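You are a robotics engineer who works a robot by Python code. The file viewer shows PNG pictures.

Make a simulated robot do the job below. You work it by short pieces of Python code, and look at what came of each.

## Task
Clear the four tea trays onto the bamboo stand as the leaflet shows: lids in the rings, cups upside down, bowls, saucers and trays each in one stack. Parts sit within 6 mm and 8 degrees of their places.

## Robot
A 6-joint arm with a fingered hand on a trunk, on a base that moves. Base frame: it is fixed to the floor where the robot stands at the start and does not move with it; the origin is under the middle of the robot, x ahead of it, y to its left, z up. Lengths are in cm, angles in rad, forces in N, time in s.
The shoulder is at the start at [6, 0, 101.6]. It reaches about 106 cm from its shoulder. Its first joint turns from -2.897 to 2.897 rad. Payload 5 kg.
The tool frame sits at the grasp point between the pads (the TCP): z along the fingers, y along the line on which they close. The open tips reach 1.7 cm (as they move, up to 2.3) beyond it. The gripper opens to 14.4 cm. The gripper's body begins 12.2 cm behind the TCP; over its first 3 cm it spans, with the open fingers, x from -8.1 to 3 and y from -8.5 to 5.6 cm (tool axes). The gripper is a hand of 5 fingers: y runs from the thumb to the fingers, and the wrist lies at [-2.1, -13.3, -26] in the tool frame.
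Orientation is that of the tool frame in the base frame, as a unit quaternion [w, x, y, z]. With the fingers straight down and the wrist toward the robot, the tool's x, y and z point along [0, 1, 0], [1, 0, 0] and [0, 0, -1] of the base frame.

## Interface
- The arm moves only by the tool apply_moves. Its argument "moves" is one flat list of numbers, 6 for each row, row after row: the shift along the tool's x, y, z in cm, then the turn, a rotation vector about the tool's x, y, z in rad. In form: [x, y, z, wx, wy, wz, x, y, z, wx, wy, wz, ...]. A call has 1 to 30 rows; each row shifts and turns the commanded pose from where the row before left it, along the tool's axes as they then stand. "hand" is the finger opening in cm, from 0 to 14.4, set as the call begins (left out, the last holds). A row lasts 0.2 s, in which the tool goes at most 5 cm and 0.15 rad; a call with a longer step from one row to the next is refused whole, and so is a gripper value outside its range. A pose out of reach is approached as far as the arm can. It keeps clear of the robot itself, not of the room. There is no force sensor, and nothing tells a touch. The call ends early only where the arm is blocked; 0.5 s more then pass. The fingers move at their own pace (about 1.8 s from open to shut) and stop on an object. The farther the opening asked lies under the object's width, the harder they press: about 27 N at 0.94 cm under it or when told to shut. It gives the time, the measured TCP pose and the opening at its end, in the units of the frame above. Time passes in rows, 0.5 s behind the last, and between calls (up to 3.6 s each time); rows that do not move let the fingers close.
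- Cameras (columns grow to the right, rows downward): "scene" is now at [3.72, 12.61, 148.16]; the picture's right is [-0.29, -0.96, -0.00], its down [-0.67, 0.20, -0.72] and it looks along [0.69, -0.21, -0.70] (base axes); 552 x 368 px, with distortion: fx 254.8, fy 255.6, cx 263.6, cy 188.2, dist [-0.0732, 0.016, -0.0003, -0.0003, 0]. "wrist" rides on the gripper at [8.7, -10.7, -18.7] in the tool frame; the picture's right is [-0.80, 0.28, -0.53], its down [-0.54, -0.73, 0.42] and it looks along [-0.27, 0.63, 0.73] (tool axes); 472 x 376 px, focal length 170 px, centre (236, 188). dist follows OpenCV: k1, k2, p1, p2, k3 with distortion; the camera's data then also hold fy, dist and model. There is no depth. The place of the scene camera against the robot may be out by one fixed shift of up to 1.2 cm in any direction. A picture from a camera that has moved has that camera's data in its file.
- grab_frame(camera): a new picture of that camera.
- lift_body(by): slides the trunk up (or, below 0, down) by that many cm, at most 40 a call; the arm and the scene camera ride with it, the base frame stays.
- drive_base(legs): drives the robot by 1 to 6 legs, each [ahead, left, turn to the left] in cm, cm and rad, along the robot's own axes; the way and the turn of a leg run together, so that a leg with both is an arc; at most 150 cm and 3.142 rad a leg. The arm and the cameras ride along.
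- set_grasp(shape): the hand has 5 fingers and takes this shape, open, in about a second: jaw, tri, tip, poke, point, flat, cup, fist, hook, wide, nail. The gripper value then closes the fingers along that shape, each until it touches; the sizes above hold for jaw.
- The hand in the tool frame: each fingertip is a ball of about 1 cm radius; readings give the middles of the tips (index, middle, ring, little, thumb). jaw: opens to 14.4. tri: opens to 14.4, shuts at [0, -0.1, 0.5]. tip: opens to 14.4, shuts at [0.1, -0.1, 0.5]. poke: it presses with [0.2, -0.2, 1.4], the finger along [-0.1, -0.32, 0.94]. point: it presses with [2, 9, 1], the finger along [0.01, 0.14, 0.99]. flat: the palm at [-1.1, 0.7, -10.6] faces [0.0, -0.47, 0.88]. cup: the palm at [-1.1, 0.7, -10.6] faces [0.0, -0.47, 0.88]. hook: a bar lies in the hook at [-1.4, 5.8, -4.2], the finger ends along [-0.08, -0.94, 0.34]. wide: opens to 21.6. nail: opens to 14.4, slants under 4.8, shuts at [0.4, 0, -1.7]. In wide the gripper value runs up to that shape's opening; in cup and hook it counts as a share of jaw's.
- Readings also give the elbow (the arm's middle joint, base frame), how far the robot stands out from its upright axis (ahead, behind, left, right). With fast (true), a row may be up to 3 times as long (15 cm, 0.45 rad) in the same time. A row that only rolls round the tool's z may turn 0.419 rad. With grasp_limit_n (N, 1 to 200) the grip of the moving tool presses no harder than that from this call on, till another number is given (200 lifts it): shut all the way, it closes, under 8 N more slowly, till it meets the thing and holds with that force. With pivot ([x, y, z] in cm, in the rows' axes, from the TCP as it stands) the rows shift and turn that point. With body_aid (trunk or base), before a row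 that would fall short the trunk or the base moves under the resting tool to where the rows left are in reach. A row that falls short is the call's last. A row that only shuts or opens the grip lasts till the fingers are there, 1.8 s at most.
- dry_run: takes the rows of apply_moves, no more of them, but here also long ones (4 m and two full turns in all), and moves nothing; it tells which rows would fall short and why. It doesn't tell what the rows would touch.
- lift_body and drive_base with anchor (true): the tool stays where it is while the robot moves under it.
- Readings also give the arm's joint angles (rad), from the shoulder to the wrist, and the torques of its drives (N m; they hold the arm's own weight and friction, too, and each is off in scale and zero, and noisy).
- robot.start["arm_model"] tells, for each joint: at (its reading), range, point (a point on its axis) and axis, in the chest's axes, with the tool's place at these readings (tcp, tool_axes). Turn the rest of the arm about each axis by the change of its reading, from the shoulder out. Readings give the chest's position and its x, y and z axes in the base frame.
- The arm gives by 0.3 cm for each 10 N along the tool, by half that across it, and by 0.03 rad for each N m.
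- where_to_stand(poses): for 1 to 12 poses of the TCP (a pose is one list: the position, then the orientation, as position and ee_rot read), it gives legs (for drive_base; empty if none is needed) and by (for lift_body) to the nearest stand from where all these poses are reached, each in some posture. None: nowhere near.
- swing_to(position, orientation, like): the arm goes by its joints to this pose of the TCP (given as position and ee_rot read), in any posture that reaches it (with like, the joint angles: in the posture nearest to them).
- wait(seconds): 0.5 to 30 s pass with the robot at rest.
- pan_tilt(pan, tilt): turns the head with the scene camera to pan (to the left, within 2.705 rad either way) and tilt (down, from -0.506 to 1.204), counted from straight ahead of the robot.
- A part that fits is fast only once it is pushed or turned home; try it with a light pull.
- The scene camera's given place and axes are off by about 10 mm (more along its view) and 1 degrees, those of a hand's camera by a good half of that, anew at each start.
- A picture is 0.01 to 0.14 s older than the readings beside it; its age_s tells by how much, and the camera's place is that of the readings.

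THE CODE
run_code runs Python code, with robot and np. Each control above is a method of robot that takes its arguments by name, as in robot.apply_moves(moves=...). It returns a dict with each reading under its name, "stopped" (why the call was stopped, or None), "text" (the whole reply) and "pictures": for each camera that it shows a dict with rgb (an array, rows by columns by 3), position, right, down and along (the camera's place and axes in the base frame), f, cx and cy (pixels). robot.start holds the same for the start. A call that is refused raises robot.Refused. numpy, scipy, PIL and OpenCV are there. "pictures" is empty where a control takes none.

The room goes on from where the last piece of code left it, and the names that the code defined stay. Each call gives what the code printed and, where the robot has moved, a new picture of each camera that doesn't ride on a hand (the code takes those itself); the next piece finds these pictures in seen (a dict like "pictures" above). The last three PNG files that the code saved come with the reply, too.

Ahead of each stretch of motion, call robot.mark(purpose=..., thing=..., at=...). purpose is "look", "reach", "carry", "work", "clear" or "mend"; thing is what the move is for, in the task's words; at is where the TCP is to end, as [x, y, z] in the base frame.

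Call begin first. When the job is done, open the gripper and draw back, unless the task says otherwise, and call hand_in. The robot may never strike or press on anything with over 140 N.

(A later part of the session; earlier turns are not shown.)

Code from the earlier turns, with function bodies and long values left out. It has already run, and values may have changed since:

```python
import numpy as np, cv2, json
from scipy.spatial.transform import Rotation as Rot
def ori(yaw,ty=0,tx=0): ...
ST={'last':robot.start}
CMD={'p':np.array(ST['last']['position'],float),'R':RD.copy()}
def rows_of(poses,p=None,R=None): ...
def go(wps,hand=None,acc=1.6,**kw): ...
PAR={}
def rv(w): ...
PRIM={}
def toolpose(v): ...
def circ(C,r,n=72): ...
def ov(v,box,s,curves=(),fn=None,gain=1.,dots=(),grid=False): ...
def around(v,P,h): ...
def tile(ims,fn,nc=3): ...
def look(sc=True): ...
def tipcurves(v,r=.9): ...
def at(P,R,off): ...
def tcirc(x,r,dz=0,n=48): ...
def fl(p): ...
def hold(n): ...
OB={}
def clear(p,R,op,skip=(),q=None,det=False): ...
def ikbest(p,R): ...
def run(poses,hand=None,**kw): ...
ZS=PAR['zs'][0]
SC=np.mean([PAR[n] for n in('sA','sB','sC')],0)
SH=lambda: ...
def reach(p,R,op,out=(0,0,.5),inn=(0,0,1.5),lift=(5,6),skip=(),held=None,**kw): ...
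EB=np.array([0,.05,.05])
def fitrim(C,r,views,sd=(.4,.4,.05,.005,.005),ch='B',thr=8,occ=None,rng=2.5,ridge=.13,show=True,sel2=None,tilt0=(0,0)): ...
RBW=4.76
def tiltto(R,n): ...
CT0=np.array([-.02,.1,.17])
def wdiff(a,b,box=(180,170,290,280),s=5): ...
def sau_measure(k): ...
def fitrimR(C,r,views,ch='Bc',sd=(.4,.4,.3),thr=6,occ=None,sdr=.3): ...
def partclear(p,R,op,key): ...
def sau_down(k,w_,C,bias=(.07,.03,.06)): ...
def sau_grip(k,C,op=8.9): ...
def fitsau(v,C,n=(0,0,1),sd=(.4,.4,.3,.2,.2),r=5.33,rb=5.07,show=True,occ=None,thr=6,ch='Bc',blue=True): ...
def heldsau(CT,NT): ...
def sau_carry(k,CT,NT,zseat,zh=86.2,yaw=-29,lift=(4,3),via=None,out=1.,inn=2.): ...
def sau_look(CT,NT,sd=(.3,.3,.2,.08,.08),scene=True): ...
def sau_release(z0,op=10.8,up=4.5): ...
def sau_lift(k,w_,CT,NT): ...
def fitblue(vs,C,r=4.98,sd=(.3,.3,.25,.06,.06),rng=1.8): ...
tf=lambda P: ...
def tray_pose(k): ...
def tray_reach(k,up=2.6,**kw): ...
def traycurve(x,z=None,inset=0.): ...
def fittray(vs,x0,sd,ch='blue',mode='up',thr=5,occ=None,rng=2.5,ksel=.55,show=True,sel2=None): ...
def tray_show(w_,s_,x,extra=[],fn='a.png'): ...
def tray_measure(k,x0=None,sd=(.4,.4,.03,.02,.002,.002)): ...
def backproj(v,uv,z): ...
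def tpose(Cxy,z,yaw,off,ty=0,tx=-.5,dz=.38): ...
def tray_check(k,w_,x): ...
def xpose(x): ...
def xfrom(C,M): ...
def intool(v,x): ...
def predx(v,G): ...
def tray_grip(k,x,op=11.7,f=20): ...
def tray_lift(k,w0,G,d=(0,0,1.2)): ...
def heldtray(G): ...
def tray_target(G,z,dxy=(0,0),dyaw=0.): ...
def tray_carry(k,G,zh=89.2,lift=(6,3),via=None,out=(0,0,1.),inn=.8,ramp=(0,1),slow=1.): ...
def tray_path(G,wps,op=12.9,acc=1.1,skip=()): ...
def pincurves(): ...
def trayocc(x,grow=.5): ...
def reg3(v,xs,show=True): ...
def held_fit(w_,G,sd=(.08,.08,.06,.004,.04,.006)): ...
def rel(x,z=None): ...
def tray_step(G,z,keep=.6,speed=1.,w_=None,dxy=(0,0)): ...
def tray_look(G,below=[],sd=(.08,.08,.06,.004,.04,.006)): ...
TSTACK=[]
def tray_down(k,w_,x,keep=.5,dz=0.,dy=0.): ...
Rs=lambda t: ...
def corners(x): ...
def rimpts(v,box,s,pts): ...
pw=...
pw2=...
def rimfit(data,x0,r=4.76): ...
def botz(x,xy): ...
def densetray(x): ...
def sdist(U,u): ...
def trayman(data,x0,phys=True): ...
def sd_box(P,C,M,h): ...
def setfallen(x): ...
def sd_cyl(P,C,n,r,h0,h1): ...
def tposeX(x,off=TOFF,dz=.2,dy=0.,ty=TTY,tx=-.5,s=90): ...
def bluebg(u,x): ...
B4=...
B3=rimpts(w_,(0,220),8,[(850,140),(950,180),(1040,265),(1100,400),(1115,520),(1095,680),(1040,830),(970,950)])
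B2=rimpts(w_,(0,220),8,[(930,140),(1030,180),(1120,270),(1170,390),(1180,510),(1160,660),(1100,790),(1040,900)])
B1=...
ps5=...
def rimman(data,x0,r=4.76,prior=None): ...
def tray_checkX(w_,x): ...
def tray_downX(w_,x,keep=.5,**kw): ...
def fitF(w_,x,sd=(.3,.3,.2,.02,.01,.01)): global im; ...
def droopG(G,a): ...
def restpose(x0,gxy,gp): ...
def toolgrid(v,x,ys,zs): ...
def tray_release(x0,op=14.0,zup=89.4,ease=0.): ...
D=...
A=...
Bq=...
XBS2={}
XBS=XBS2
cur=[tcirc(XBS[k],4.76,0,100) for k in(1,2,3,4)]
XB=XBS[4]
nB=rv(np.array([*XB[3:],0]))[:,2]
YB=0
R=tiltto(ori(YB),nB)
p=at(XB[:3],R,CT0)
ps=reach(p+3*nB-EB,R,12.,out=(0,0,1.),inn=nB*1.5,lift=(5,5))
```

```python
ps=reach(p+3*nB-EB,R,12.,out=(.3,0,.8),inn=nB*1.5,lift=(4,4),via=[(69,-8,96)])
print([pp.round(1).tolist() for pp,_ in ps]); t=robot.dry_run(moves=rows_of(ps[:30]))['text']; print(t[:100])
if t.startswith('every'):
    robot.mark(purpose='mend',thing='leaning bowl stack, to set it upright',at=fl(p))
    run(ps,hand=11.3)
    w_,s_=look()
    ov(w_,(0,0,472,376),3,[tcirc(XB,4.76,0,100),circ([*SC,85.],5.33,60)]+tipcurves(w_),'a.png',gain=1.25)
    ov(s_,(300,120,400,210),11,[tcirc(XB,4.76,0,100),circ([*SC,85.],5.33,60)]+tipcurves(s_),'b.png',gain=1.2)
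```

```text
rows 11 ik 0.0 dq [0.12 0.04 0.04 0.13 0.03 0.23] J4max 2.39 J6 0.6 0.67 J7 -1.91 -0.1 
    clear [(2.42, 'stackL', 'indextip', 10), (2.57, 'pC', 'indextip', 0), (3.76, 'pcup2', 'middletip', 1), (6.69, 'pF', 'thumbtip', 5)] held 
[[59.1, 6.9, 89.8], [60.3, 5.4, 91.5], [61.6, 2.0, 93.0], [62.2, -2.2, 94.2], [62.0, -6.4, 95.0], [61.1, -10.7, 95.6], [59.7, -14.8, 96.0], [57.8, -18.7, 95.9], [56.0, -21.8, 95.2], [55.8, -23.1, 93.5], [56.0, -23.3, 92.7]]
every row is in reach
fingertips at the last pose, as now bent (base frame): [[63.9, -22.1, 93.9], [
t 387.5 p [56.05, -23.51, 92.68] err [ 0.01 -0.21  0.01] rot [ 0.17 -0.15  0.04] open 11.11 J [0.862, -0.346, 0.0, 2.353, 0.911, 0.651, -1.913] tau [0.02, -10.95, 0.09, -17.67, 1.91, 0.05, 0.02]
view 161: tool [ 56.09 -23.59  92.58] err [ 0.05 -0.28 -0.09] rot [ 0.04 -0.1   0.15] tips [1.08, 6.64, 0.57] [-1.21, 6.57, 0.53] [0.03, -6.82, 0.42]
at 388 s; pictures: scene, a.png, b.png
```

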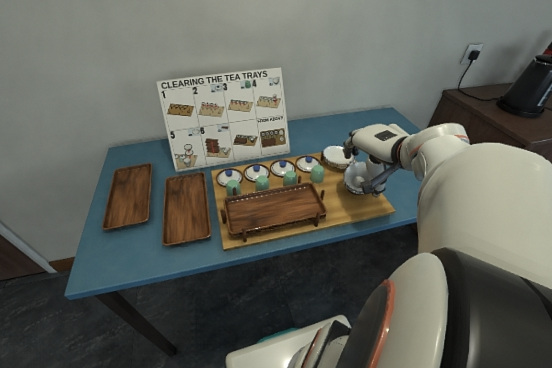

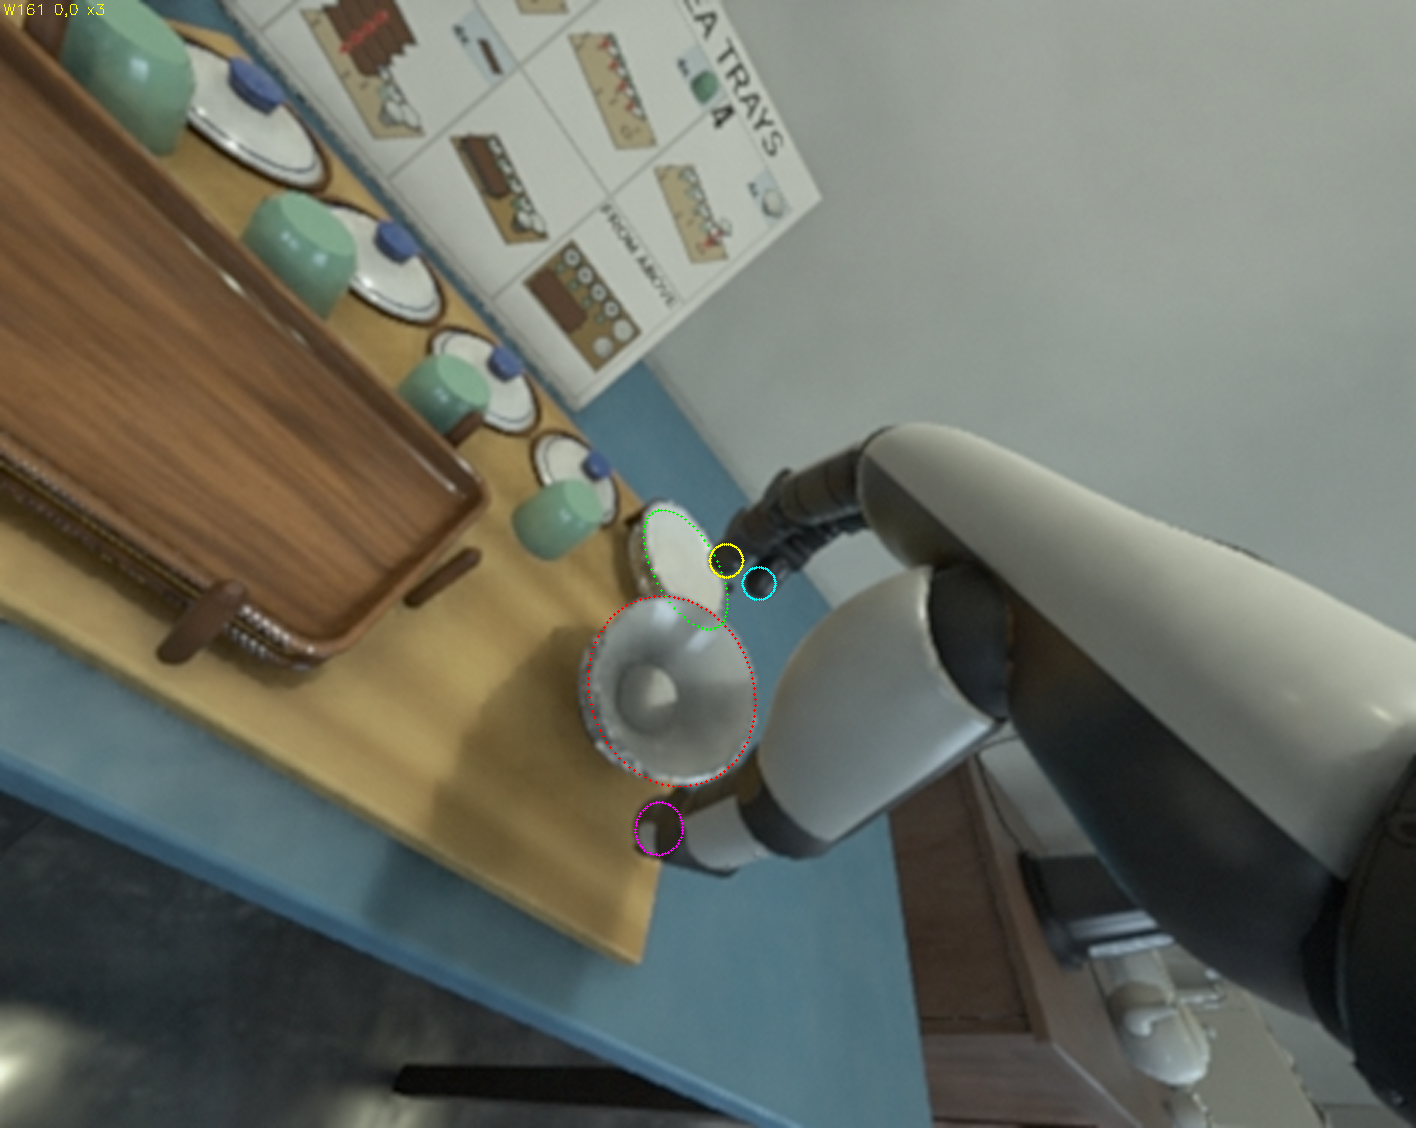

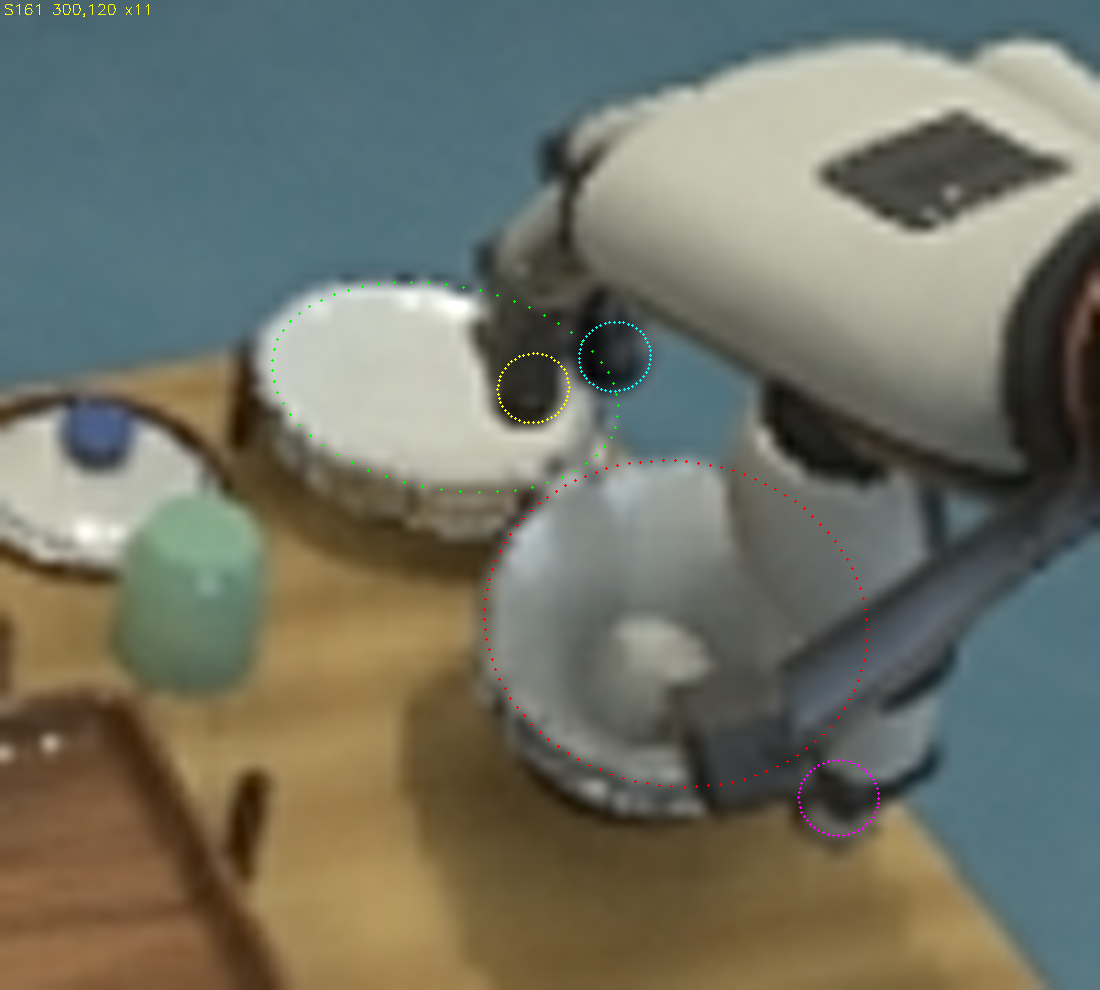

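```python
ex=[(*XB[:2],5.2,85,91.5),(*PAR['rB'],5.2,85,88),(*PAR['rB'],3.6,81.5,85),(*SC,5.9,82.5,85.2)]+trayocc(TSTACK[-1][1])+trayocc(TSTACK[0][1])
reg3(w_,[TSTACK[-1][1],TSTACK[0][1]])
C,n=fitrim(XB[:3],RBW,[w_],sd=(.15,.15,.15,.03,.03),tilt0=XB[3:],ridge=None)
ov(w_,(185,185,265,275),12,[tcirc(XB,4.76,0,100),PRIM['Ze'][1](0)]+tipcurves(w_),'a.png',gain=1.1,dots=ST['dots'][w_])
p_,R_=toolpose(w_); print(p_-CMD['p'],R_.T@(XB[:3]-p_),R_.T@(C-p_),R_.T@n)
```

```text
W161 reg [-0.04 -0.01 -0.03] [-0.02 -0.01  0.05] [('pE', 5, -0.2, 1.3), ('eFR', 5, -0.6, 0.6), ('eBR', 23, 0.1, 0.6), ('eFL', 34, 0.1, 0.6)]
rim [ 56.97 -24.31  89.89] tilt [-17.01 -14.4 ] sd [0.08 0.06 0.08] [0.82 0.83] [(('W161', 'Ze'), 37, 1.8)]
[ 0.02 -0.25 -0.11] [0.21 0.12 2.94] [0.04 0.17 2.91] [ 0.01  0.01 -1.  ]
at 388 s; pictures: a.png
```

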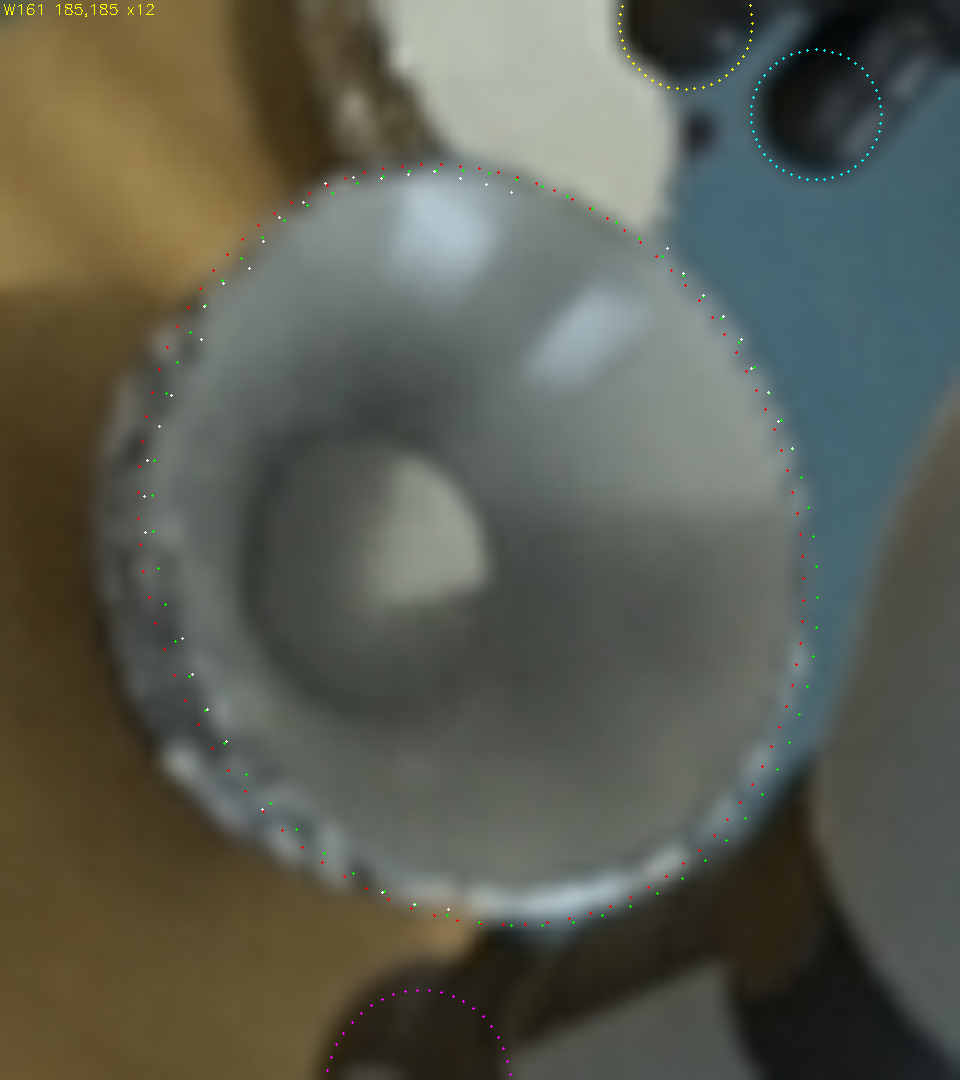

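```python
XB=np.r_[XB[:3]*.65+C*.35,XB[3:]]; CTm=np.array([-.02,.1,.25])
R=tiltto(ori(YB),nB); p=at(XB[:3],R,CTm); e=(p_-CMD['p'])*.5; d=p-e-CMD['p']
go([(CMD['p']+d-.55*(d@nB)*nB,R,.8,1.2),(p-e,None,0,.8)])
w_,s_=look(); reg3(w_,[TSTACK[-1][1],TSTACK[0][1]]); p_,R_=toolpose(w_); print(R_.T@(XB[:3]-p_),R_.T@nB)
ov(w_,(180,165,280,300),8,[tcirc(XB,4.76,0,100)]+tipcurves(w_),'a.png',gain=1.1)
ov(s_,(325,135,395,205),14,[tcirc(XB,4.76,0,100)]+tipcurves(s_),'b.png',gain=1.2)
```

```text
t 388.8 p [56.71, -24.06, 90.11] err [-0.07 -0.07  0.02] rot [ 0.17 -0.15  0.04] open 11.11 J [0.857, -0.283, 0.0, 2.368, 1.04, 0.607, -2.035] tau [-0.33, -12.3, -0.06, -17.09, 1.84, 0.32, -0.02]
view 162: tool [ 56.89 -24.1   89.98] err [ 0.11 -0.1  -0.11] rot [ 0.22 -0.13  0.12] tips [1.08, 6.64, 0.57] [-1.21, 6.57, 0.53] [0.03, -6.82, 0.42]
W162 reg [-0.    0.04 -0.01] [-0.02 -0.   -0.01] [('pE', 5, 0.1, 0.8), ('eBR', 21, -0.0, 0.5), ('eFL', 32, 0.0, 0.5)]
[-0.04  0.06  0.17] [ 0.  0. -1.]
at 389 s; pictures: scene, a.png, b.png
```

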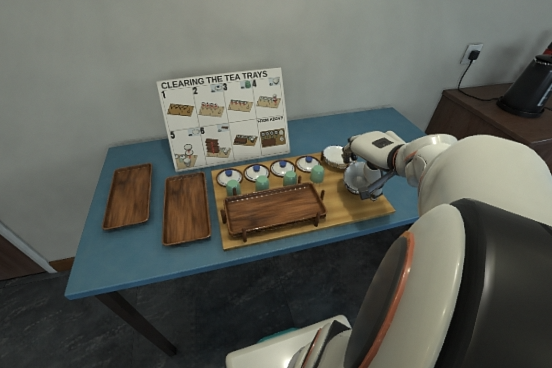

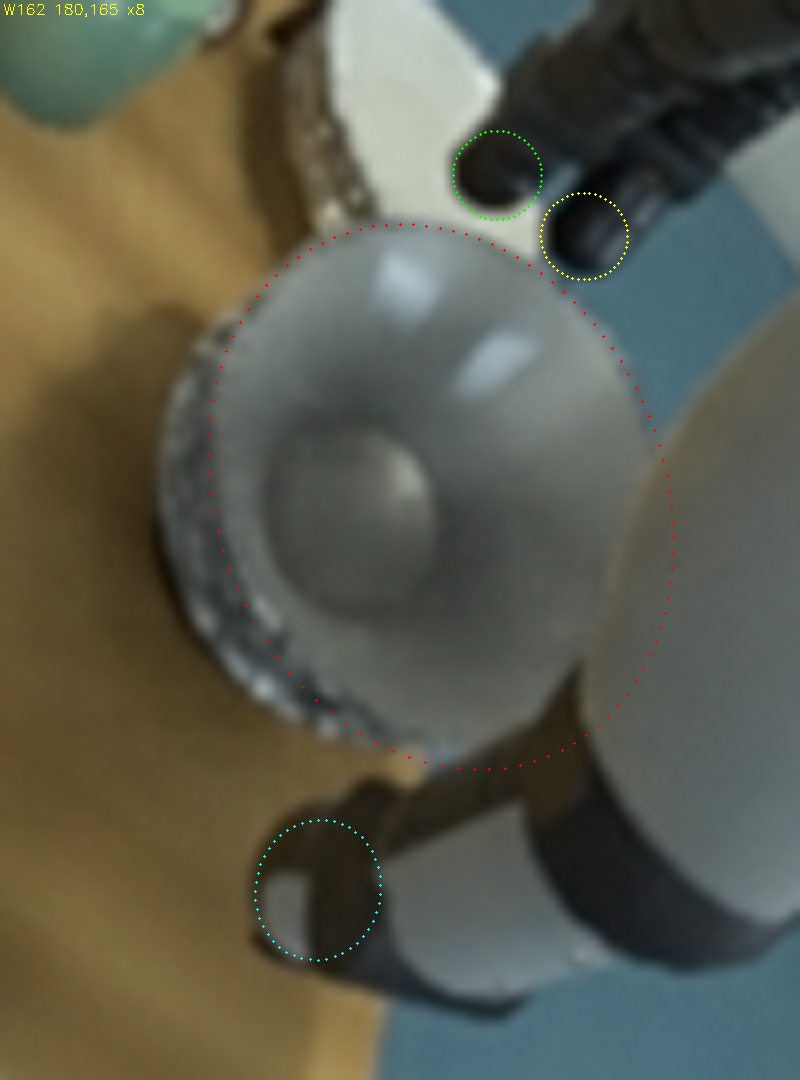

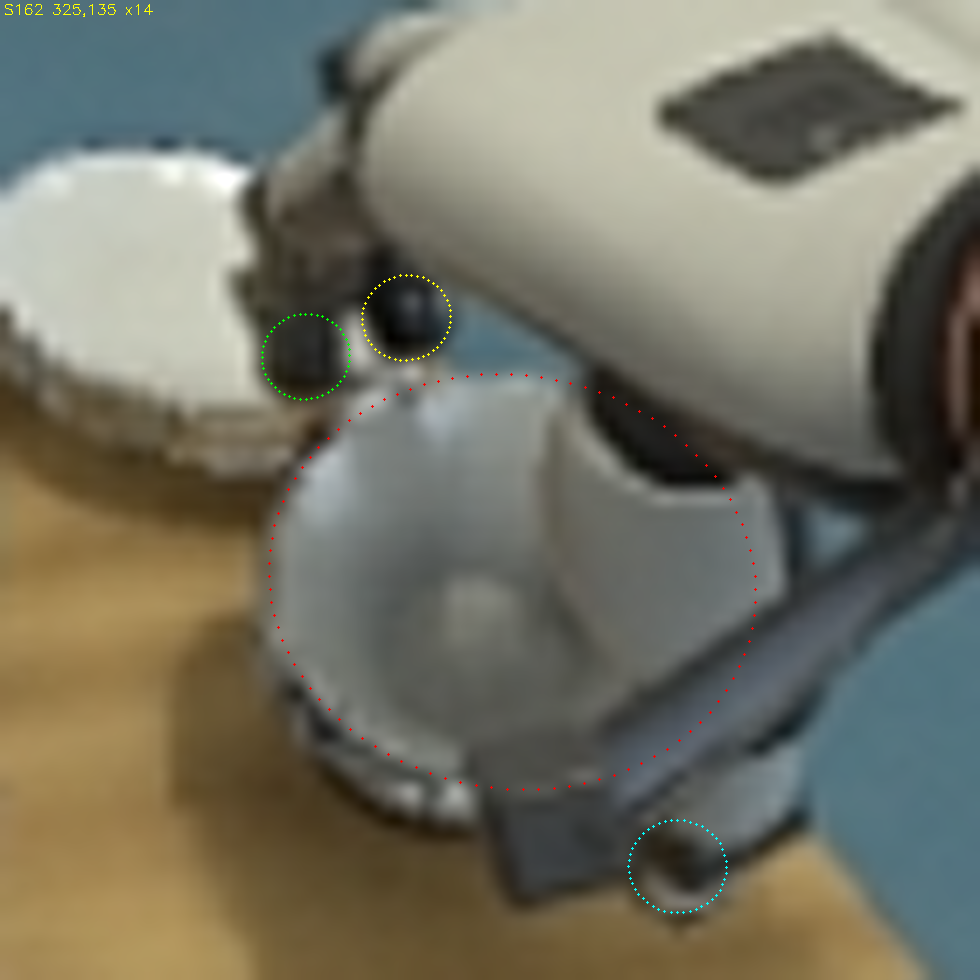

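```python
w0=w_
r=run(hold(3),hand=7.0,grasp_limit_n=5)
w_,s_=look(); p_,R_=toolpose(w_); print(R_.T@(XB[:3]-p_),R_.T@nB)
tile([ov(w_,(180,165,280,300),6,[tcirc(XB,4.76,0,100)]+tipcurves(w_),gain=1.1),ov(s_,(325,135,395,205),11,[tcirc(XB,4.76,0,100)]+tipcurves(s_),gain=1.2)],'a.png')
tile(wdiff(w0,w_,(180,165,280,300),5),'b.png')
```

```text
t 390.5 p [56.74, -24.09, 90.09] err [-0.04 -0.1  -0.  ] rot [ 0.17 -0.15  0.04] open 8.48 J [0.857, -0.281, 0.0, 2.368, 1.045, 0.607, -2.04] tau [0.31, -11.66, -0.04, -17.23, 1.69, 0.34, -0.01]
view 163: tool [ 56.81 -24.32  89.84] err [ 0.03 -0.33 -0.25] rot [ 0.07 -0.15  0.03] tips [1.11, 5.3, 0.6] [-1.18, 5.3, 0.52] [0.03, -5.32, 0.43]
[0.12 0.14 0.01] [ 0.  0. -1.]
at 390 s; pictures: scene, a.png, b.png
```

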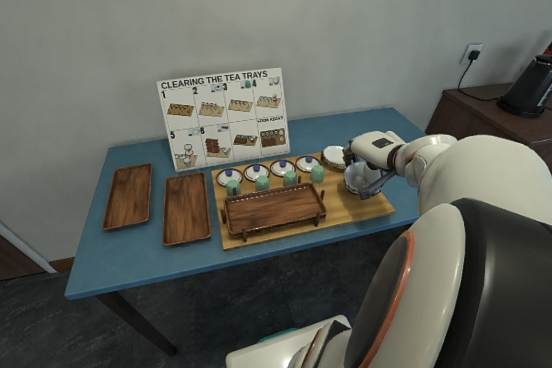

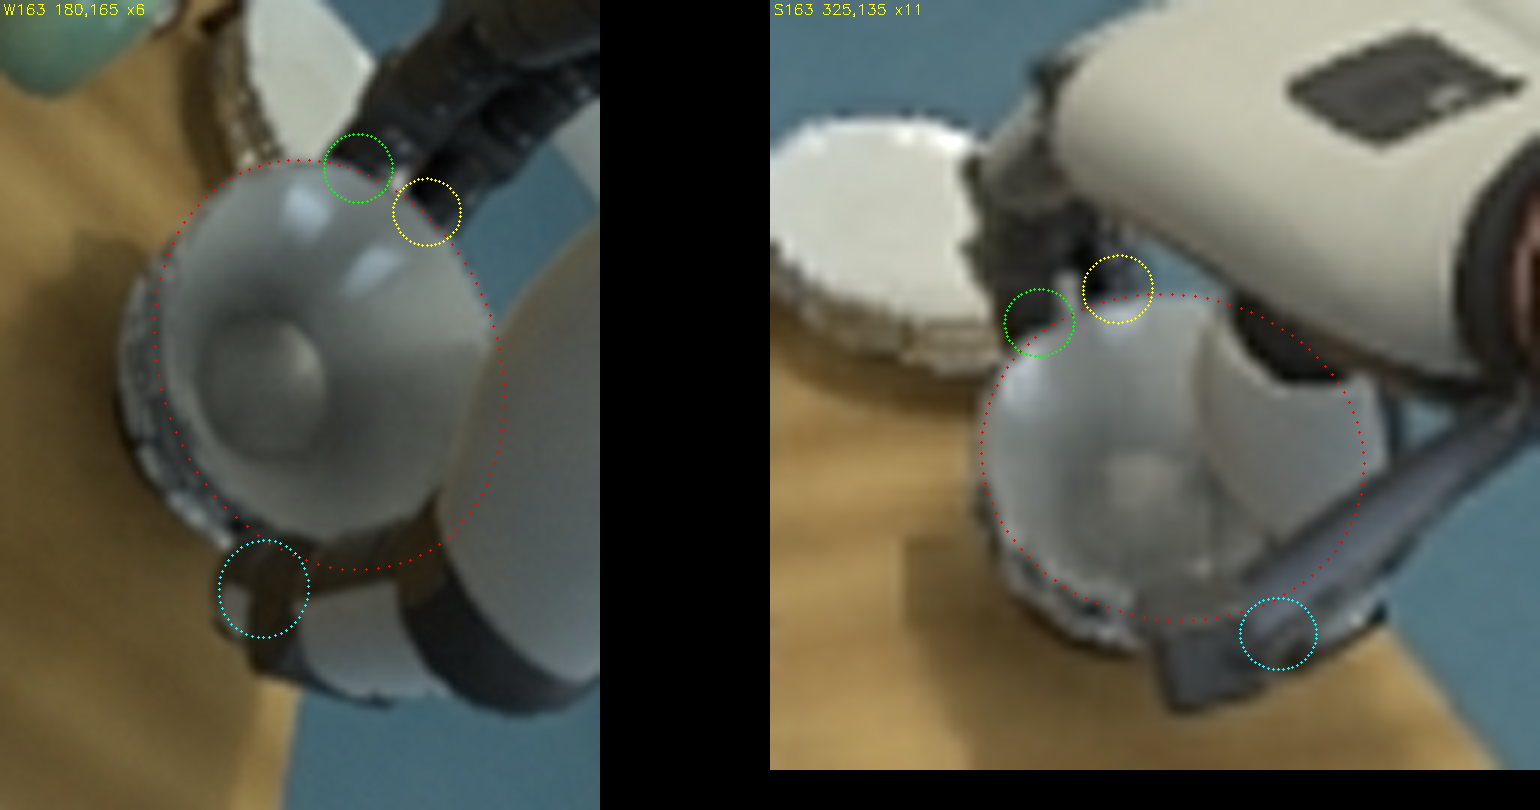

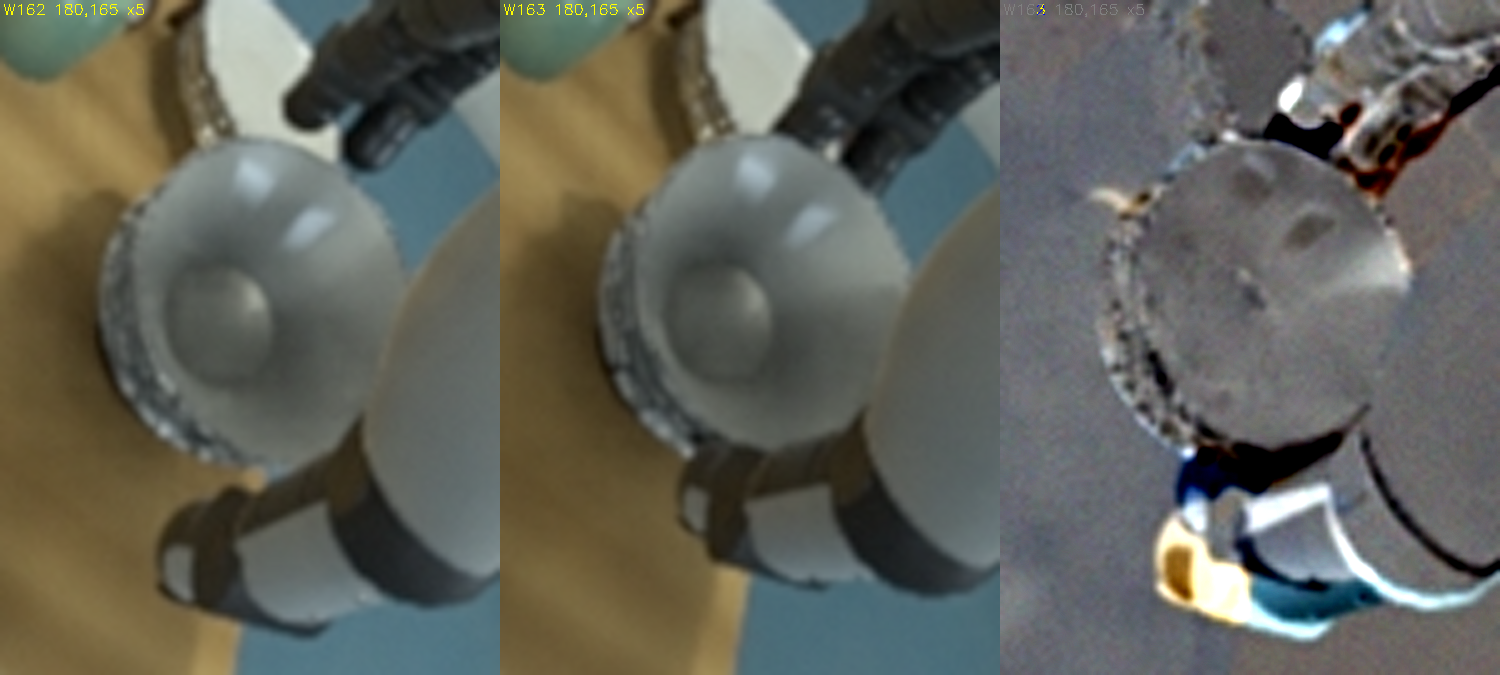

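```python
CTb=np.array([-.02,.1,.16]); P0=np.array([58.53,-25.56,81.44])
ax=np.cross(nB,[0,0,1.]); ang=np.arcsin(np.linalg.norm(ax)); ax/=np.linalg.norm(ax)
Cend=P0+rv(ax*ang)@(XB[:3]-P0); Ctar=np.array([*PAR['rB'],90.3])+[.15,-.05,0]; print(Cend,Ctar-Cend)
Rs0=CMD['R'].copy(); e0=at(XB[:3],Rs0,CTb)-CMD['p']; print(e0)
def rock(u):
    Rr=rv(ax*ang*u); dv=Ctar-Cend
    C=P0+Rr@(XB[:3]-P0)+dv*[u,u,0]+(Rr@nB)*min(1,u/.15)*.15+[0,0,(dv[2]-.15)*u]
    return at(C,Rr@Rs0,CTb)-e0*(1-u),Rr@Rs0
robot.mark(purpose='mend',thing='leaning bowl stack, rock it upright in its ring',at=fl(rock(1)[0]))
w0=w_
run([rock(u) for u in(.04,.12,.22,.32,.42,.5,.55)])
w_,s_=look(); reg3(w_,[TSTACK[-1][1],TSTACK[0][1]]); p_,R_=toolpose(w_); C=p_+R_@CTb; n=-R_[:,2]; xb=np.r_[C,Rot.from_matrix(tiltto(np.eye(3),n)).as_rotvec()[:2]]; print(C,n)
tile([ov(w_,(170,165,280,300),6,[tcirc(xb,4.76,0,100)]+tipcurves(w_),gain=1.2),ov(s_,(325,135,395,205),11,[tcirc(xb,4.76,0,100)]+tipcurves(s_),gain=1.2)],'a.png')
tile(wdiff(w0,w_,(170,165,280,300),5),'b.png')
```

```text
[ 59.19 -26.63  90.  ] [ 0.93 -0.11  0.3 ]
[ 0.03 -0.15 -0.14]
t 392.6 p [58.66, -25.6, 90.56] err [ 0.12 -0.13  0.04] rot [ 0.02 -0.27 -0.23] open 8.5 J [0.841, -0.119, 0.0, 2.126, 0.62, 0.771, -1.625] tau [0.36, -15.65, -0.1, -17.66, 1.88, -0.04, -0.03]
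view 164: tool [ 58.68 -25.62  90.43] err [ 0.13 -0.15 -0.09] rot [-0.04 -0.29 -0.19] tips [1.11, 5.3, 0.6] [-1.21, 5.22, 0.48] [0.03, -5.32, 0.43]
W164 reg [ 0.03 -0.03 -0.14] [ 0.05 -0.04  0.02] [('eFR', 8, 0.5, 0.5), ('eBR', 33, -0.1, 0.7), ('eBL', 8, 1.4, 1.4), ('eFL', 32, 0.0, 0.5)]
[ 58.74 -25.59  90.41] [-0.12  0.13  0.98]
at 393 s; pictures: scene, a.png, b.png
```

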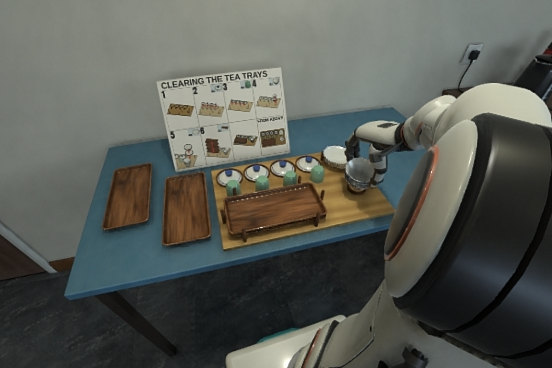

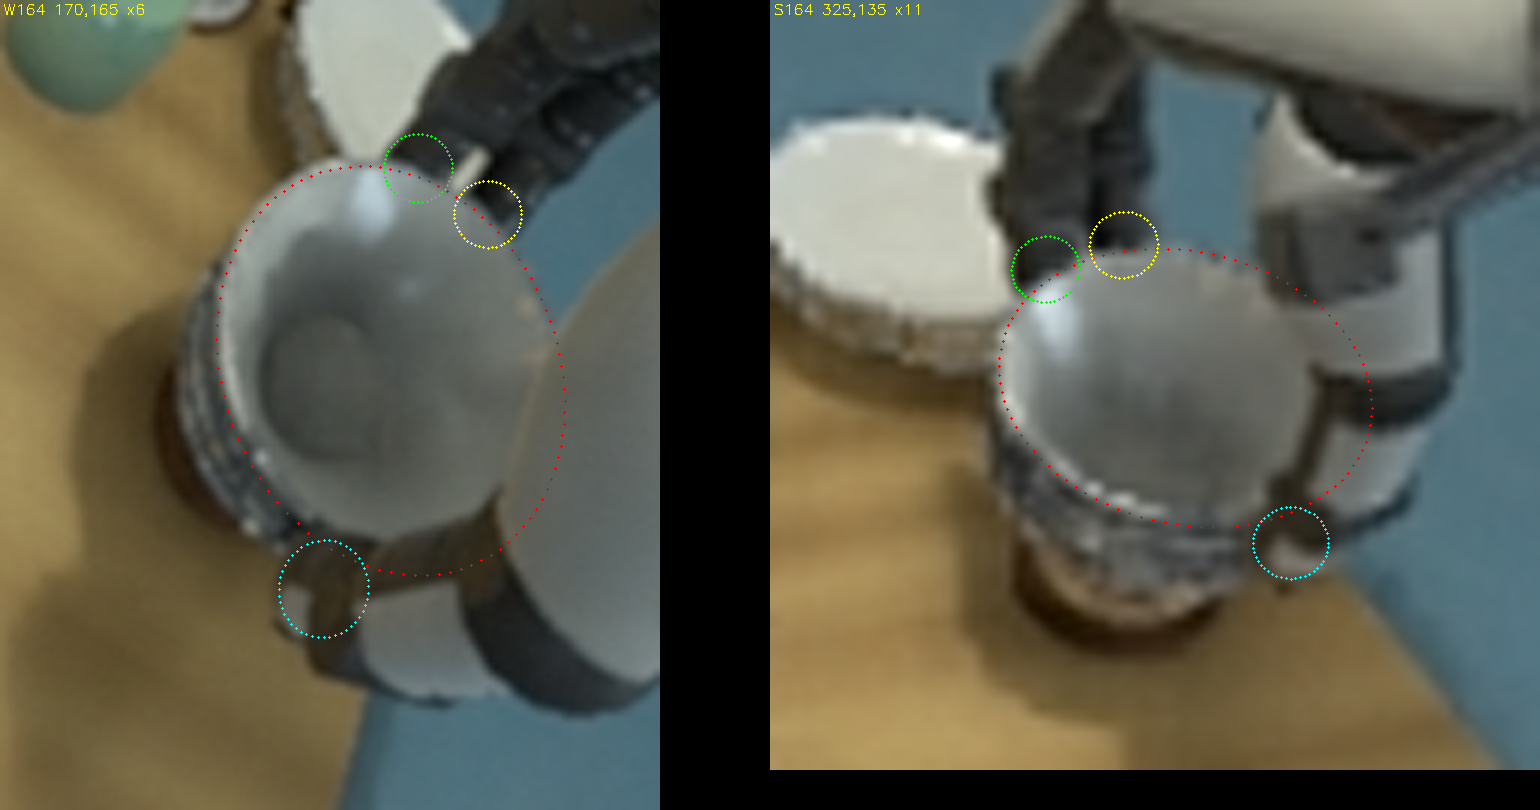

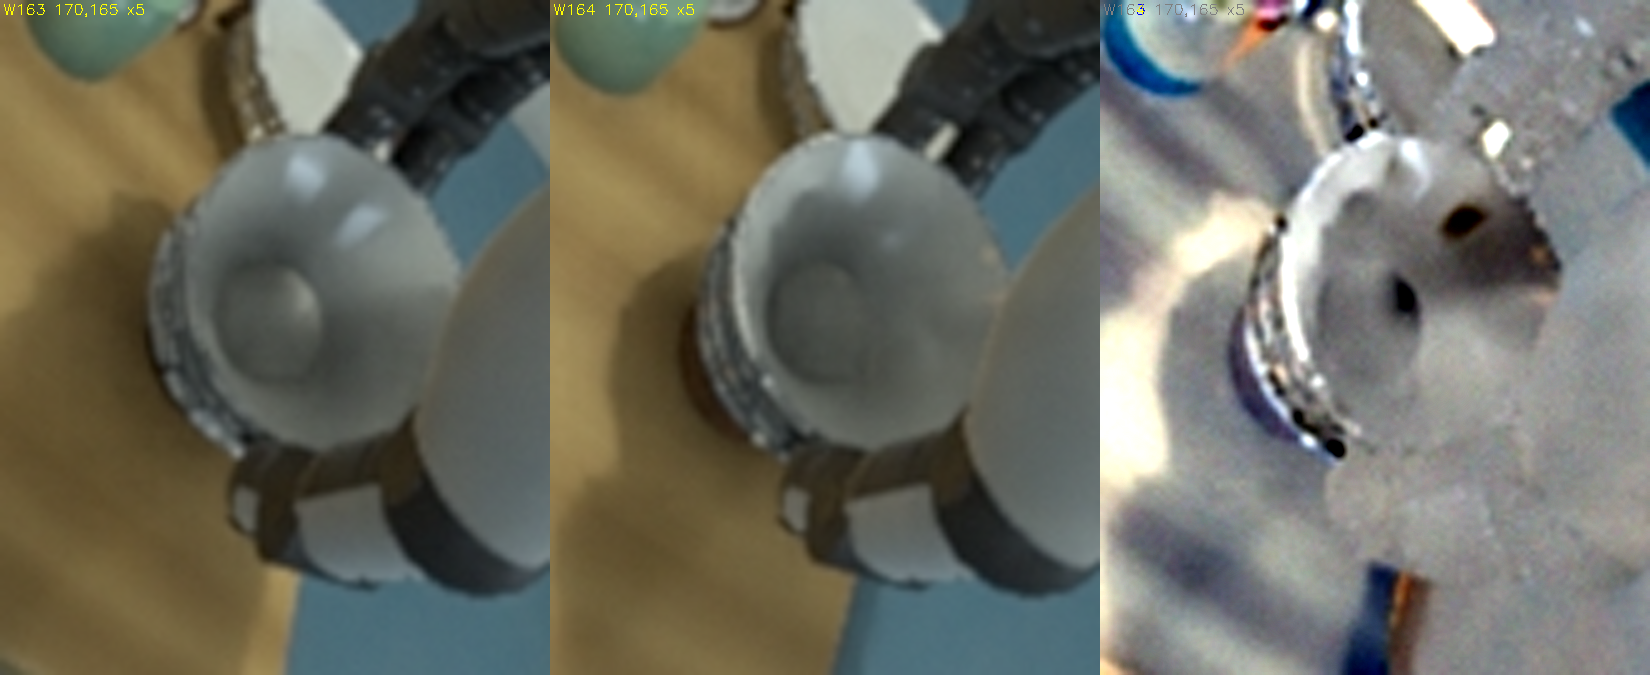

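```python
w0=w_
run([rock(u) for u in(.6,.69,.78,.86,.93,.98,1.)])
w_,s_=look(); reg3(w_,[TSTACK[-1][1],TSTACK[0][1]]); reg3(s_,[TSTACK[-1][1],TSTACK[0][1]]); p_,R_=toolpose(w_); C=p_+R_@CTb; n=-R_[:,2]; xb=np.r_[C,Rot.from_matrix(tiltto(np.eye(3),n)).as_rotvec()[:2]]; print(C,n)
nom=[circ([*PAR['rB'],z],4.76,70) for z in(86.36,87.62,88.85)]
tile([ov(w_,(160,165,280,300),7,[tcirc(xb,4.76,0,100)]+nom,gain=1.2),ov(s_,(335,140,390,200),15,[tcirc(xb,4.76,0,100)]+nom,gain=1.2),ov(w_,(160,165,280,300),7,[],gain=1.4),ov(s_,(335,140,390,200),15,[],gain=1.4)],'a.png',2)
tile(wdiff(w0,w_,(160,165,280,300),5),'b.png')
```

```text
t 394.3 p [60.02, -26.82, 90.47] err [-0.   -0.1   0.01] rot [-0.   -0.32 -0.16] open 8.49 J [0.834, 0.038, 0.0, 1.916, 0.396, 0.963, -1.454] tau [-0.24, -19.44, 0.05, -17.53, 1.82, -0.21, -0.01]
view 165: tool [ 60.14 -26.87  90.37] err [ 0.12 -0.15 -0.09] rot [-0.16 -0.3  -0.02] tips [1.11, 5.3, 0.6] [-1.21, 5.22, 0.48] [0.03, -5.32, 0.43]
W165 reg [ 0.01 -0.05 -0.05] [ 0.04 -0.05  0.  ] [('eFR', 9, 0.7, 0.7), ('eBR', 43, -0.4, 0.6), ('eBL', 10, 1.2, 1.2), ('eFL', 32, -0.1, 0.4)]
S165 reg [ 0.01  0.05 -0.06] [-0.01  0.04 -0.01] [('pB', 5, -1.5, 1.5), ('pE', 3, -1.7, 1.7), ('eFR', 20, 0.5, 0.5), ('eBR', 39, 0.5, 0.9), ('eBL', 60, -0.4, 0.4), ('eFL', 60, 0.5, 0.8)]
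[ 60.26 -26.84  90.27] [-0.01  0.    1.  ]
at 394 s; pictures: scene, a.png, b.png
```

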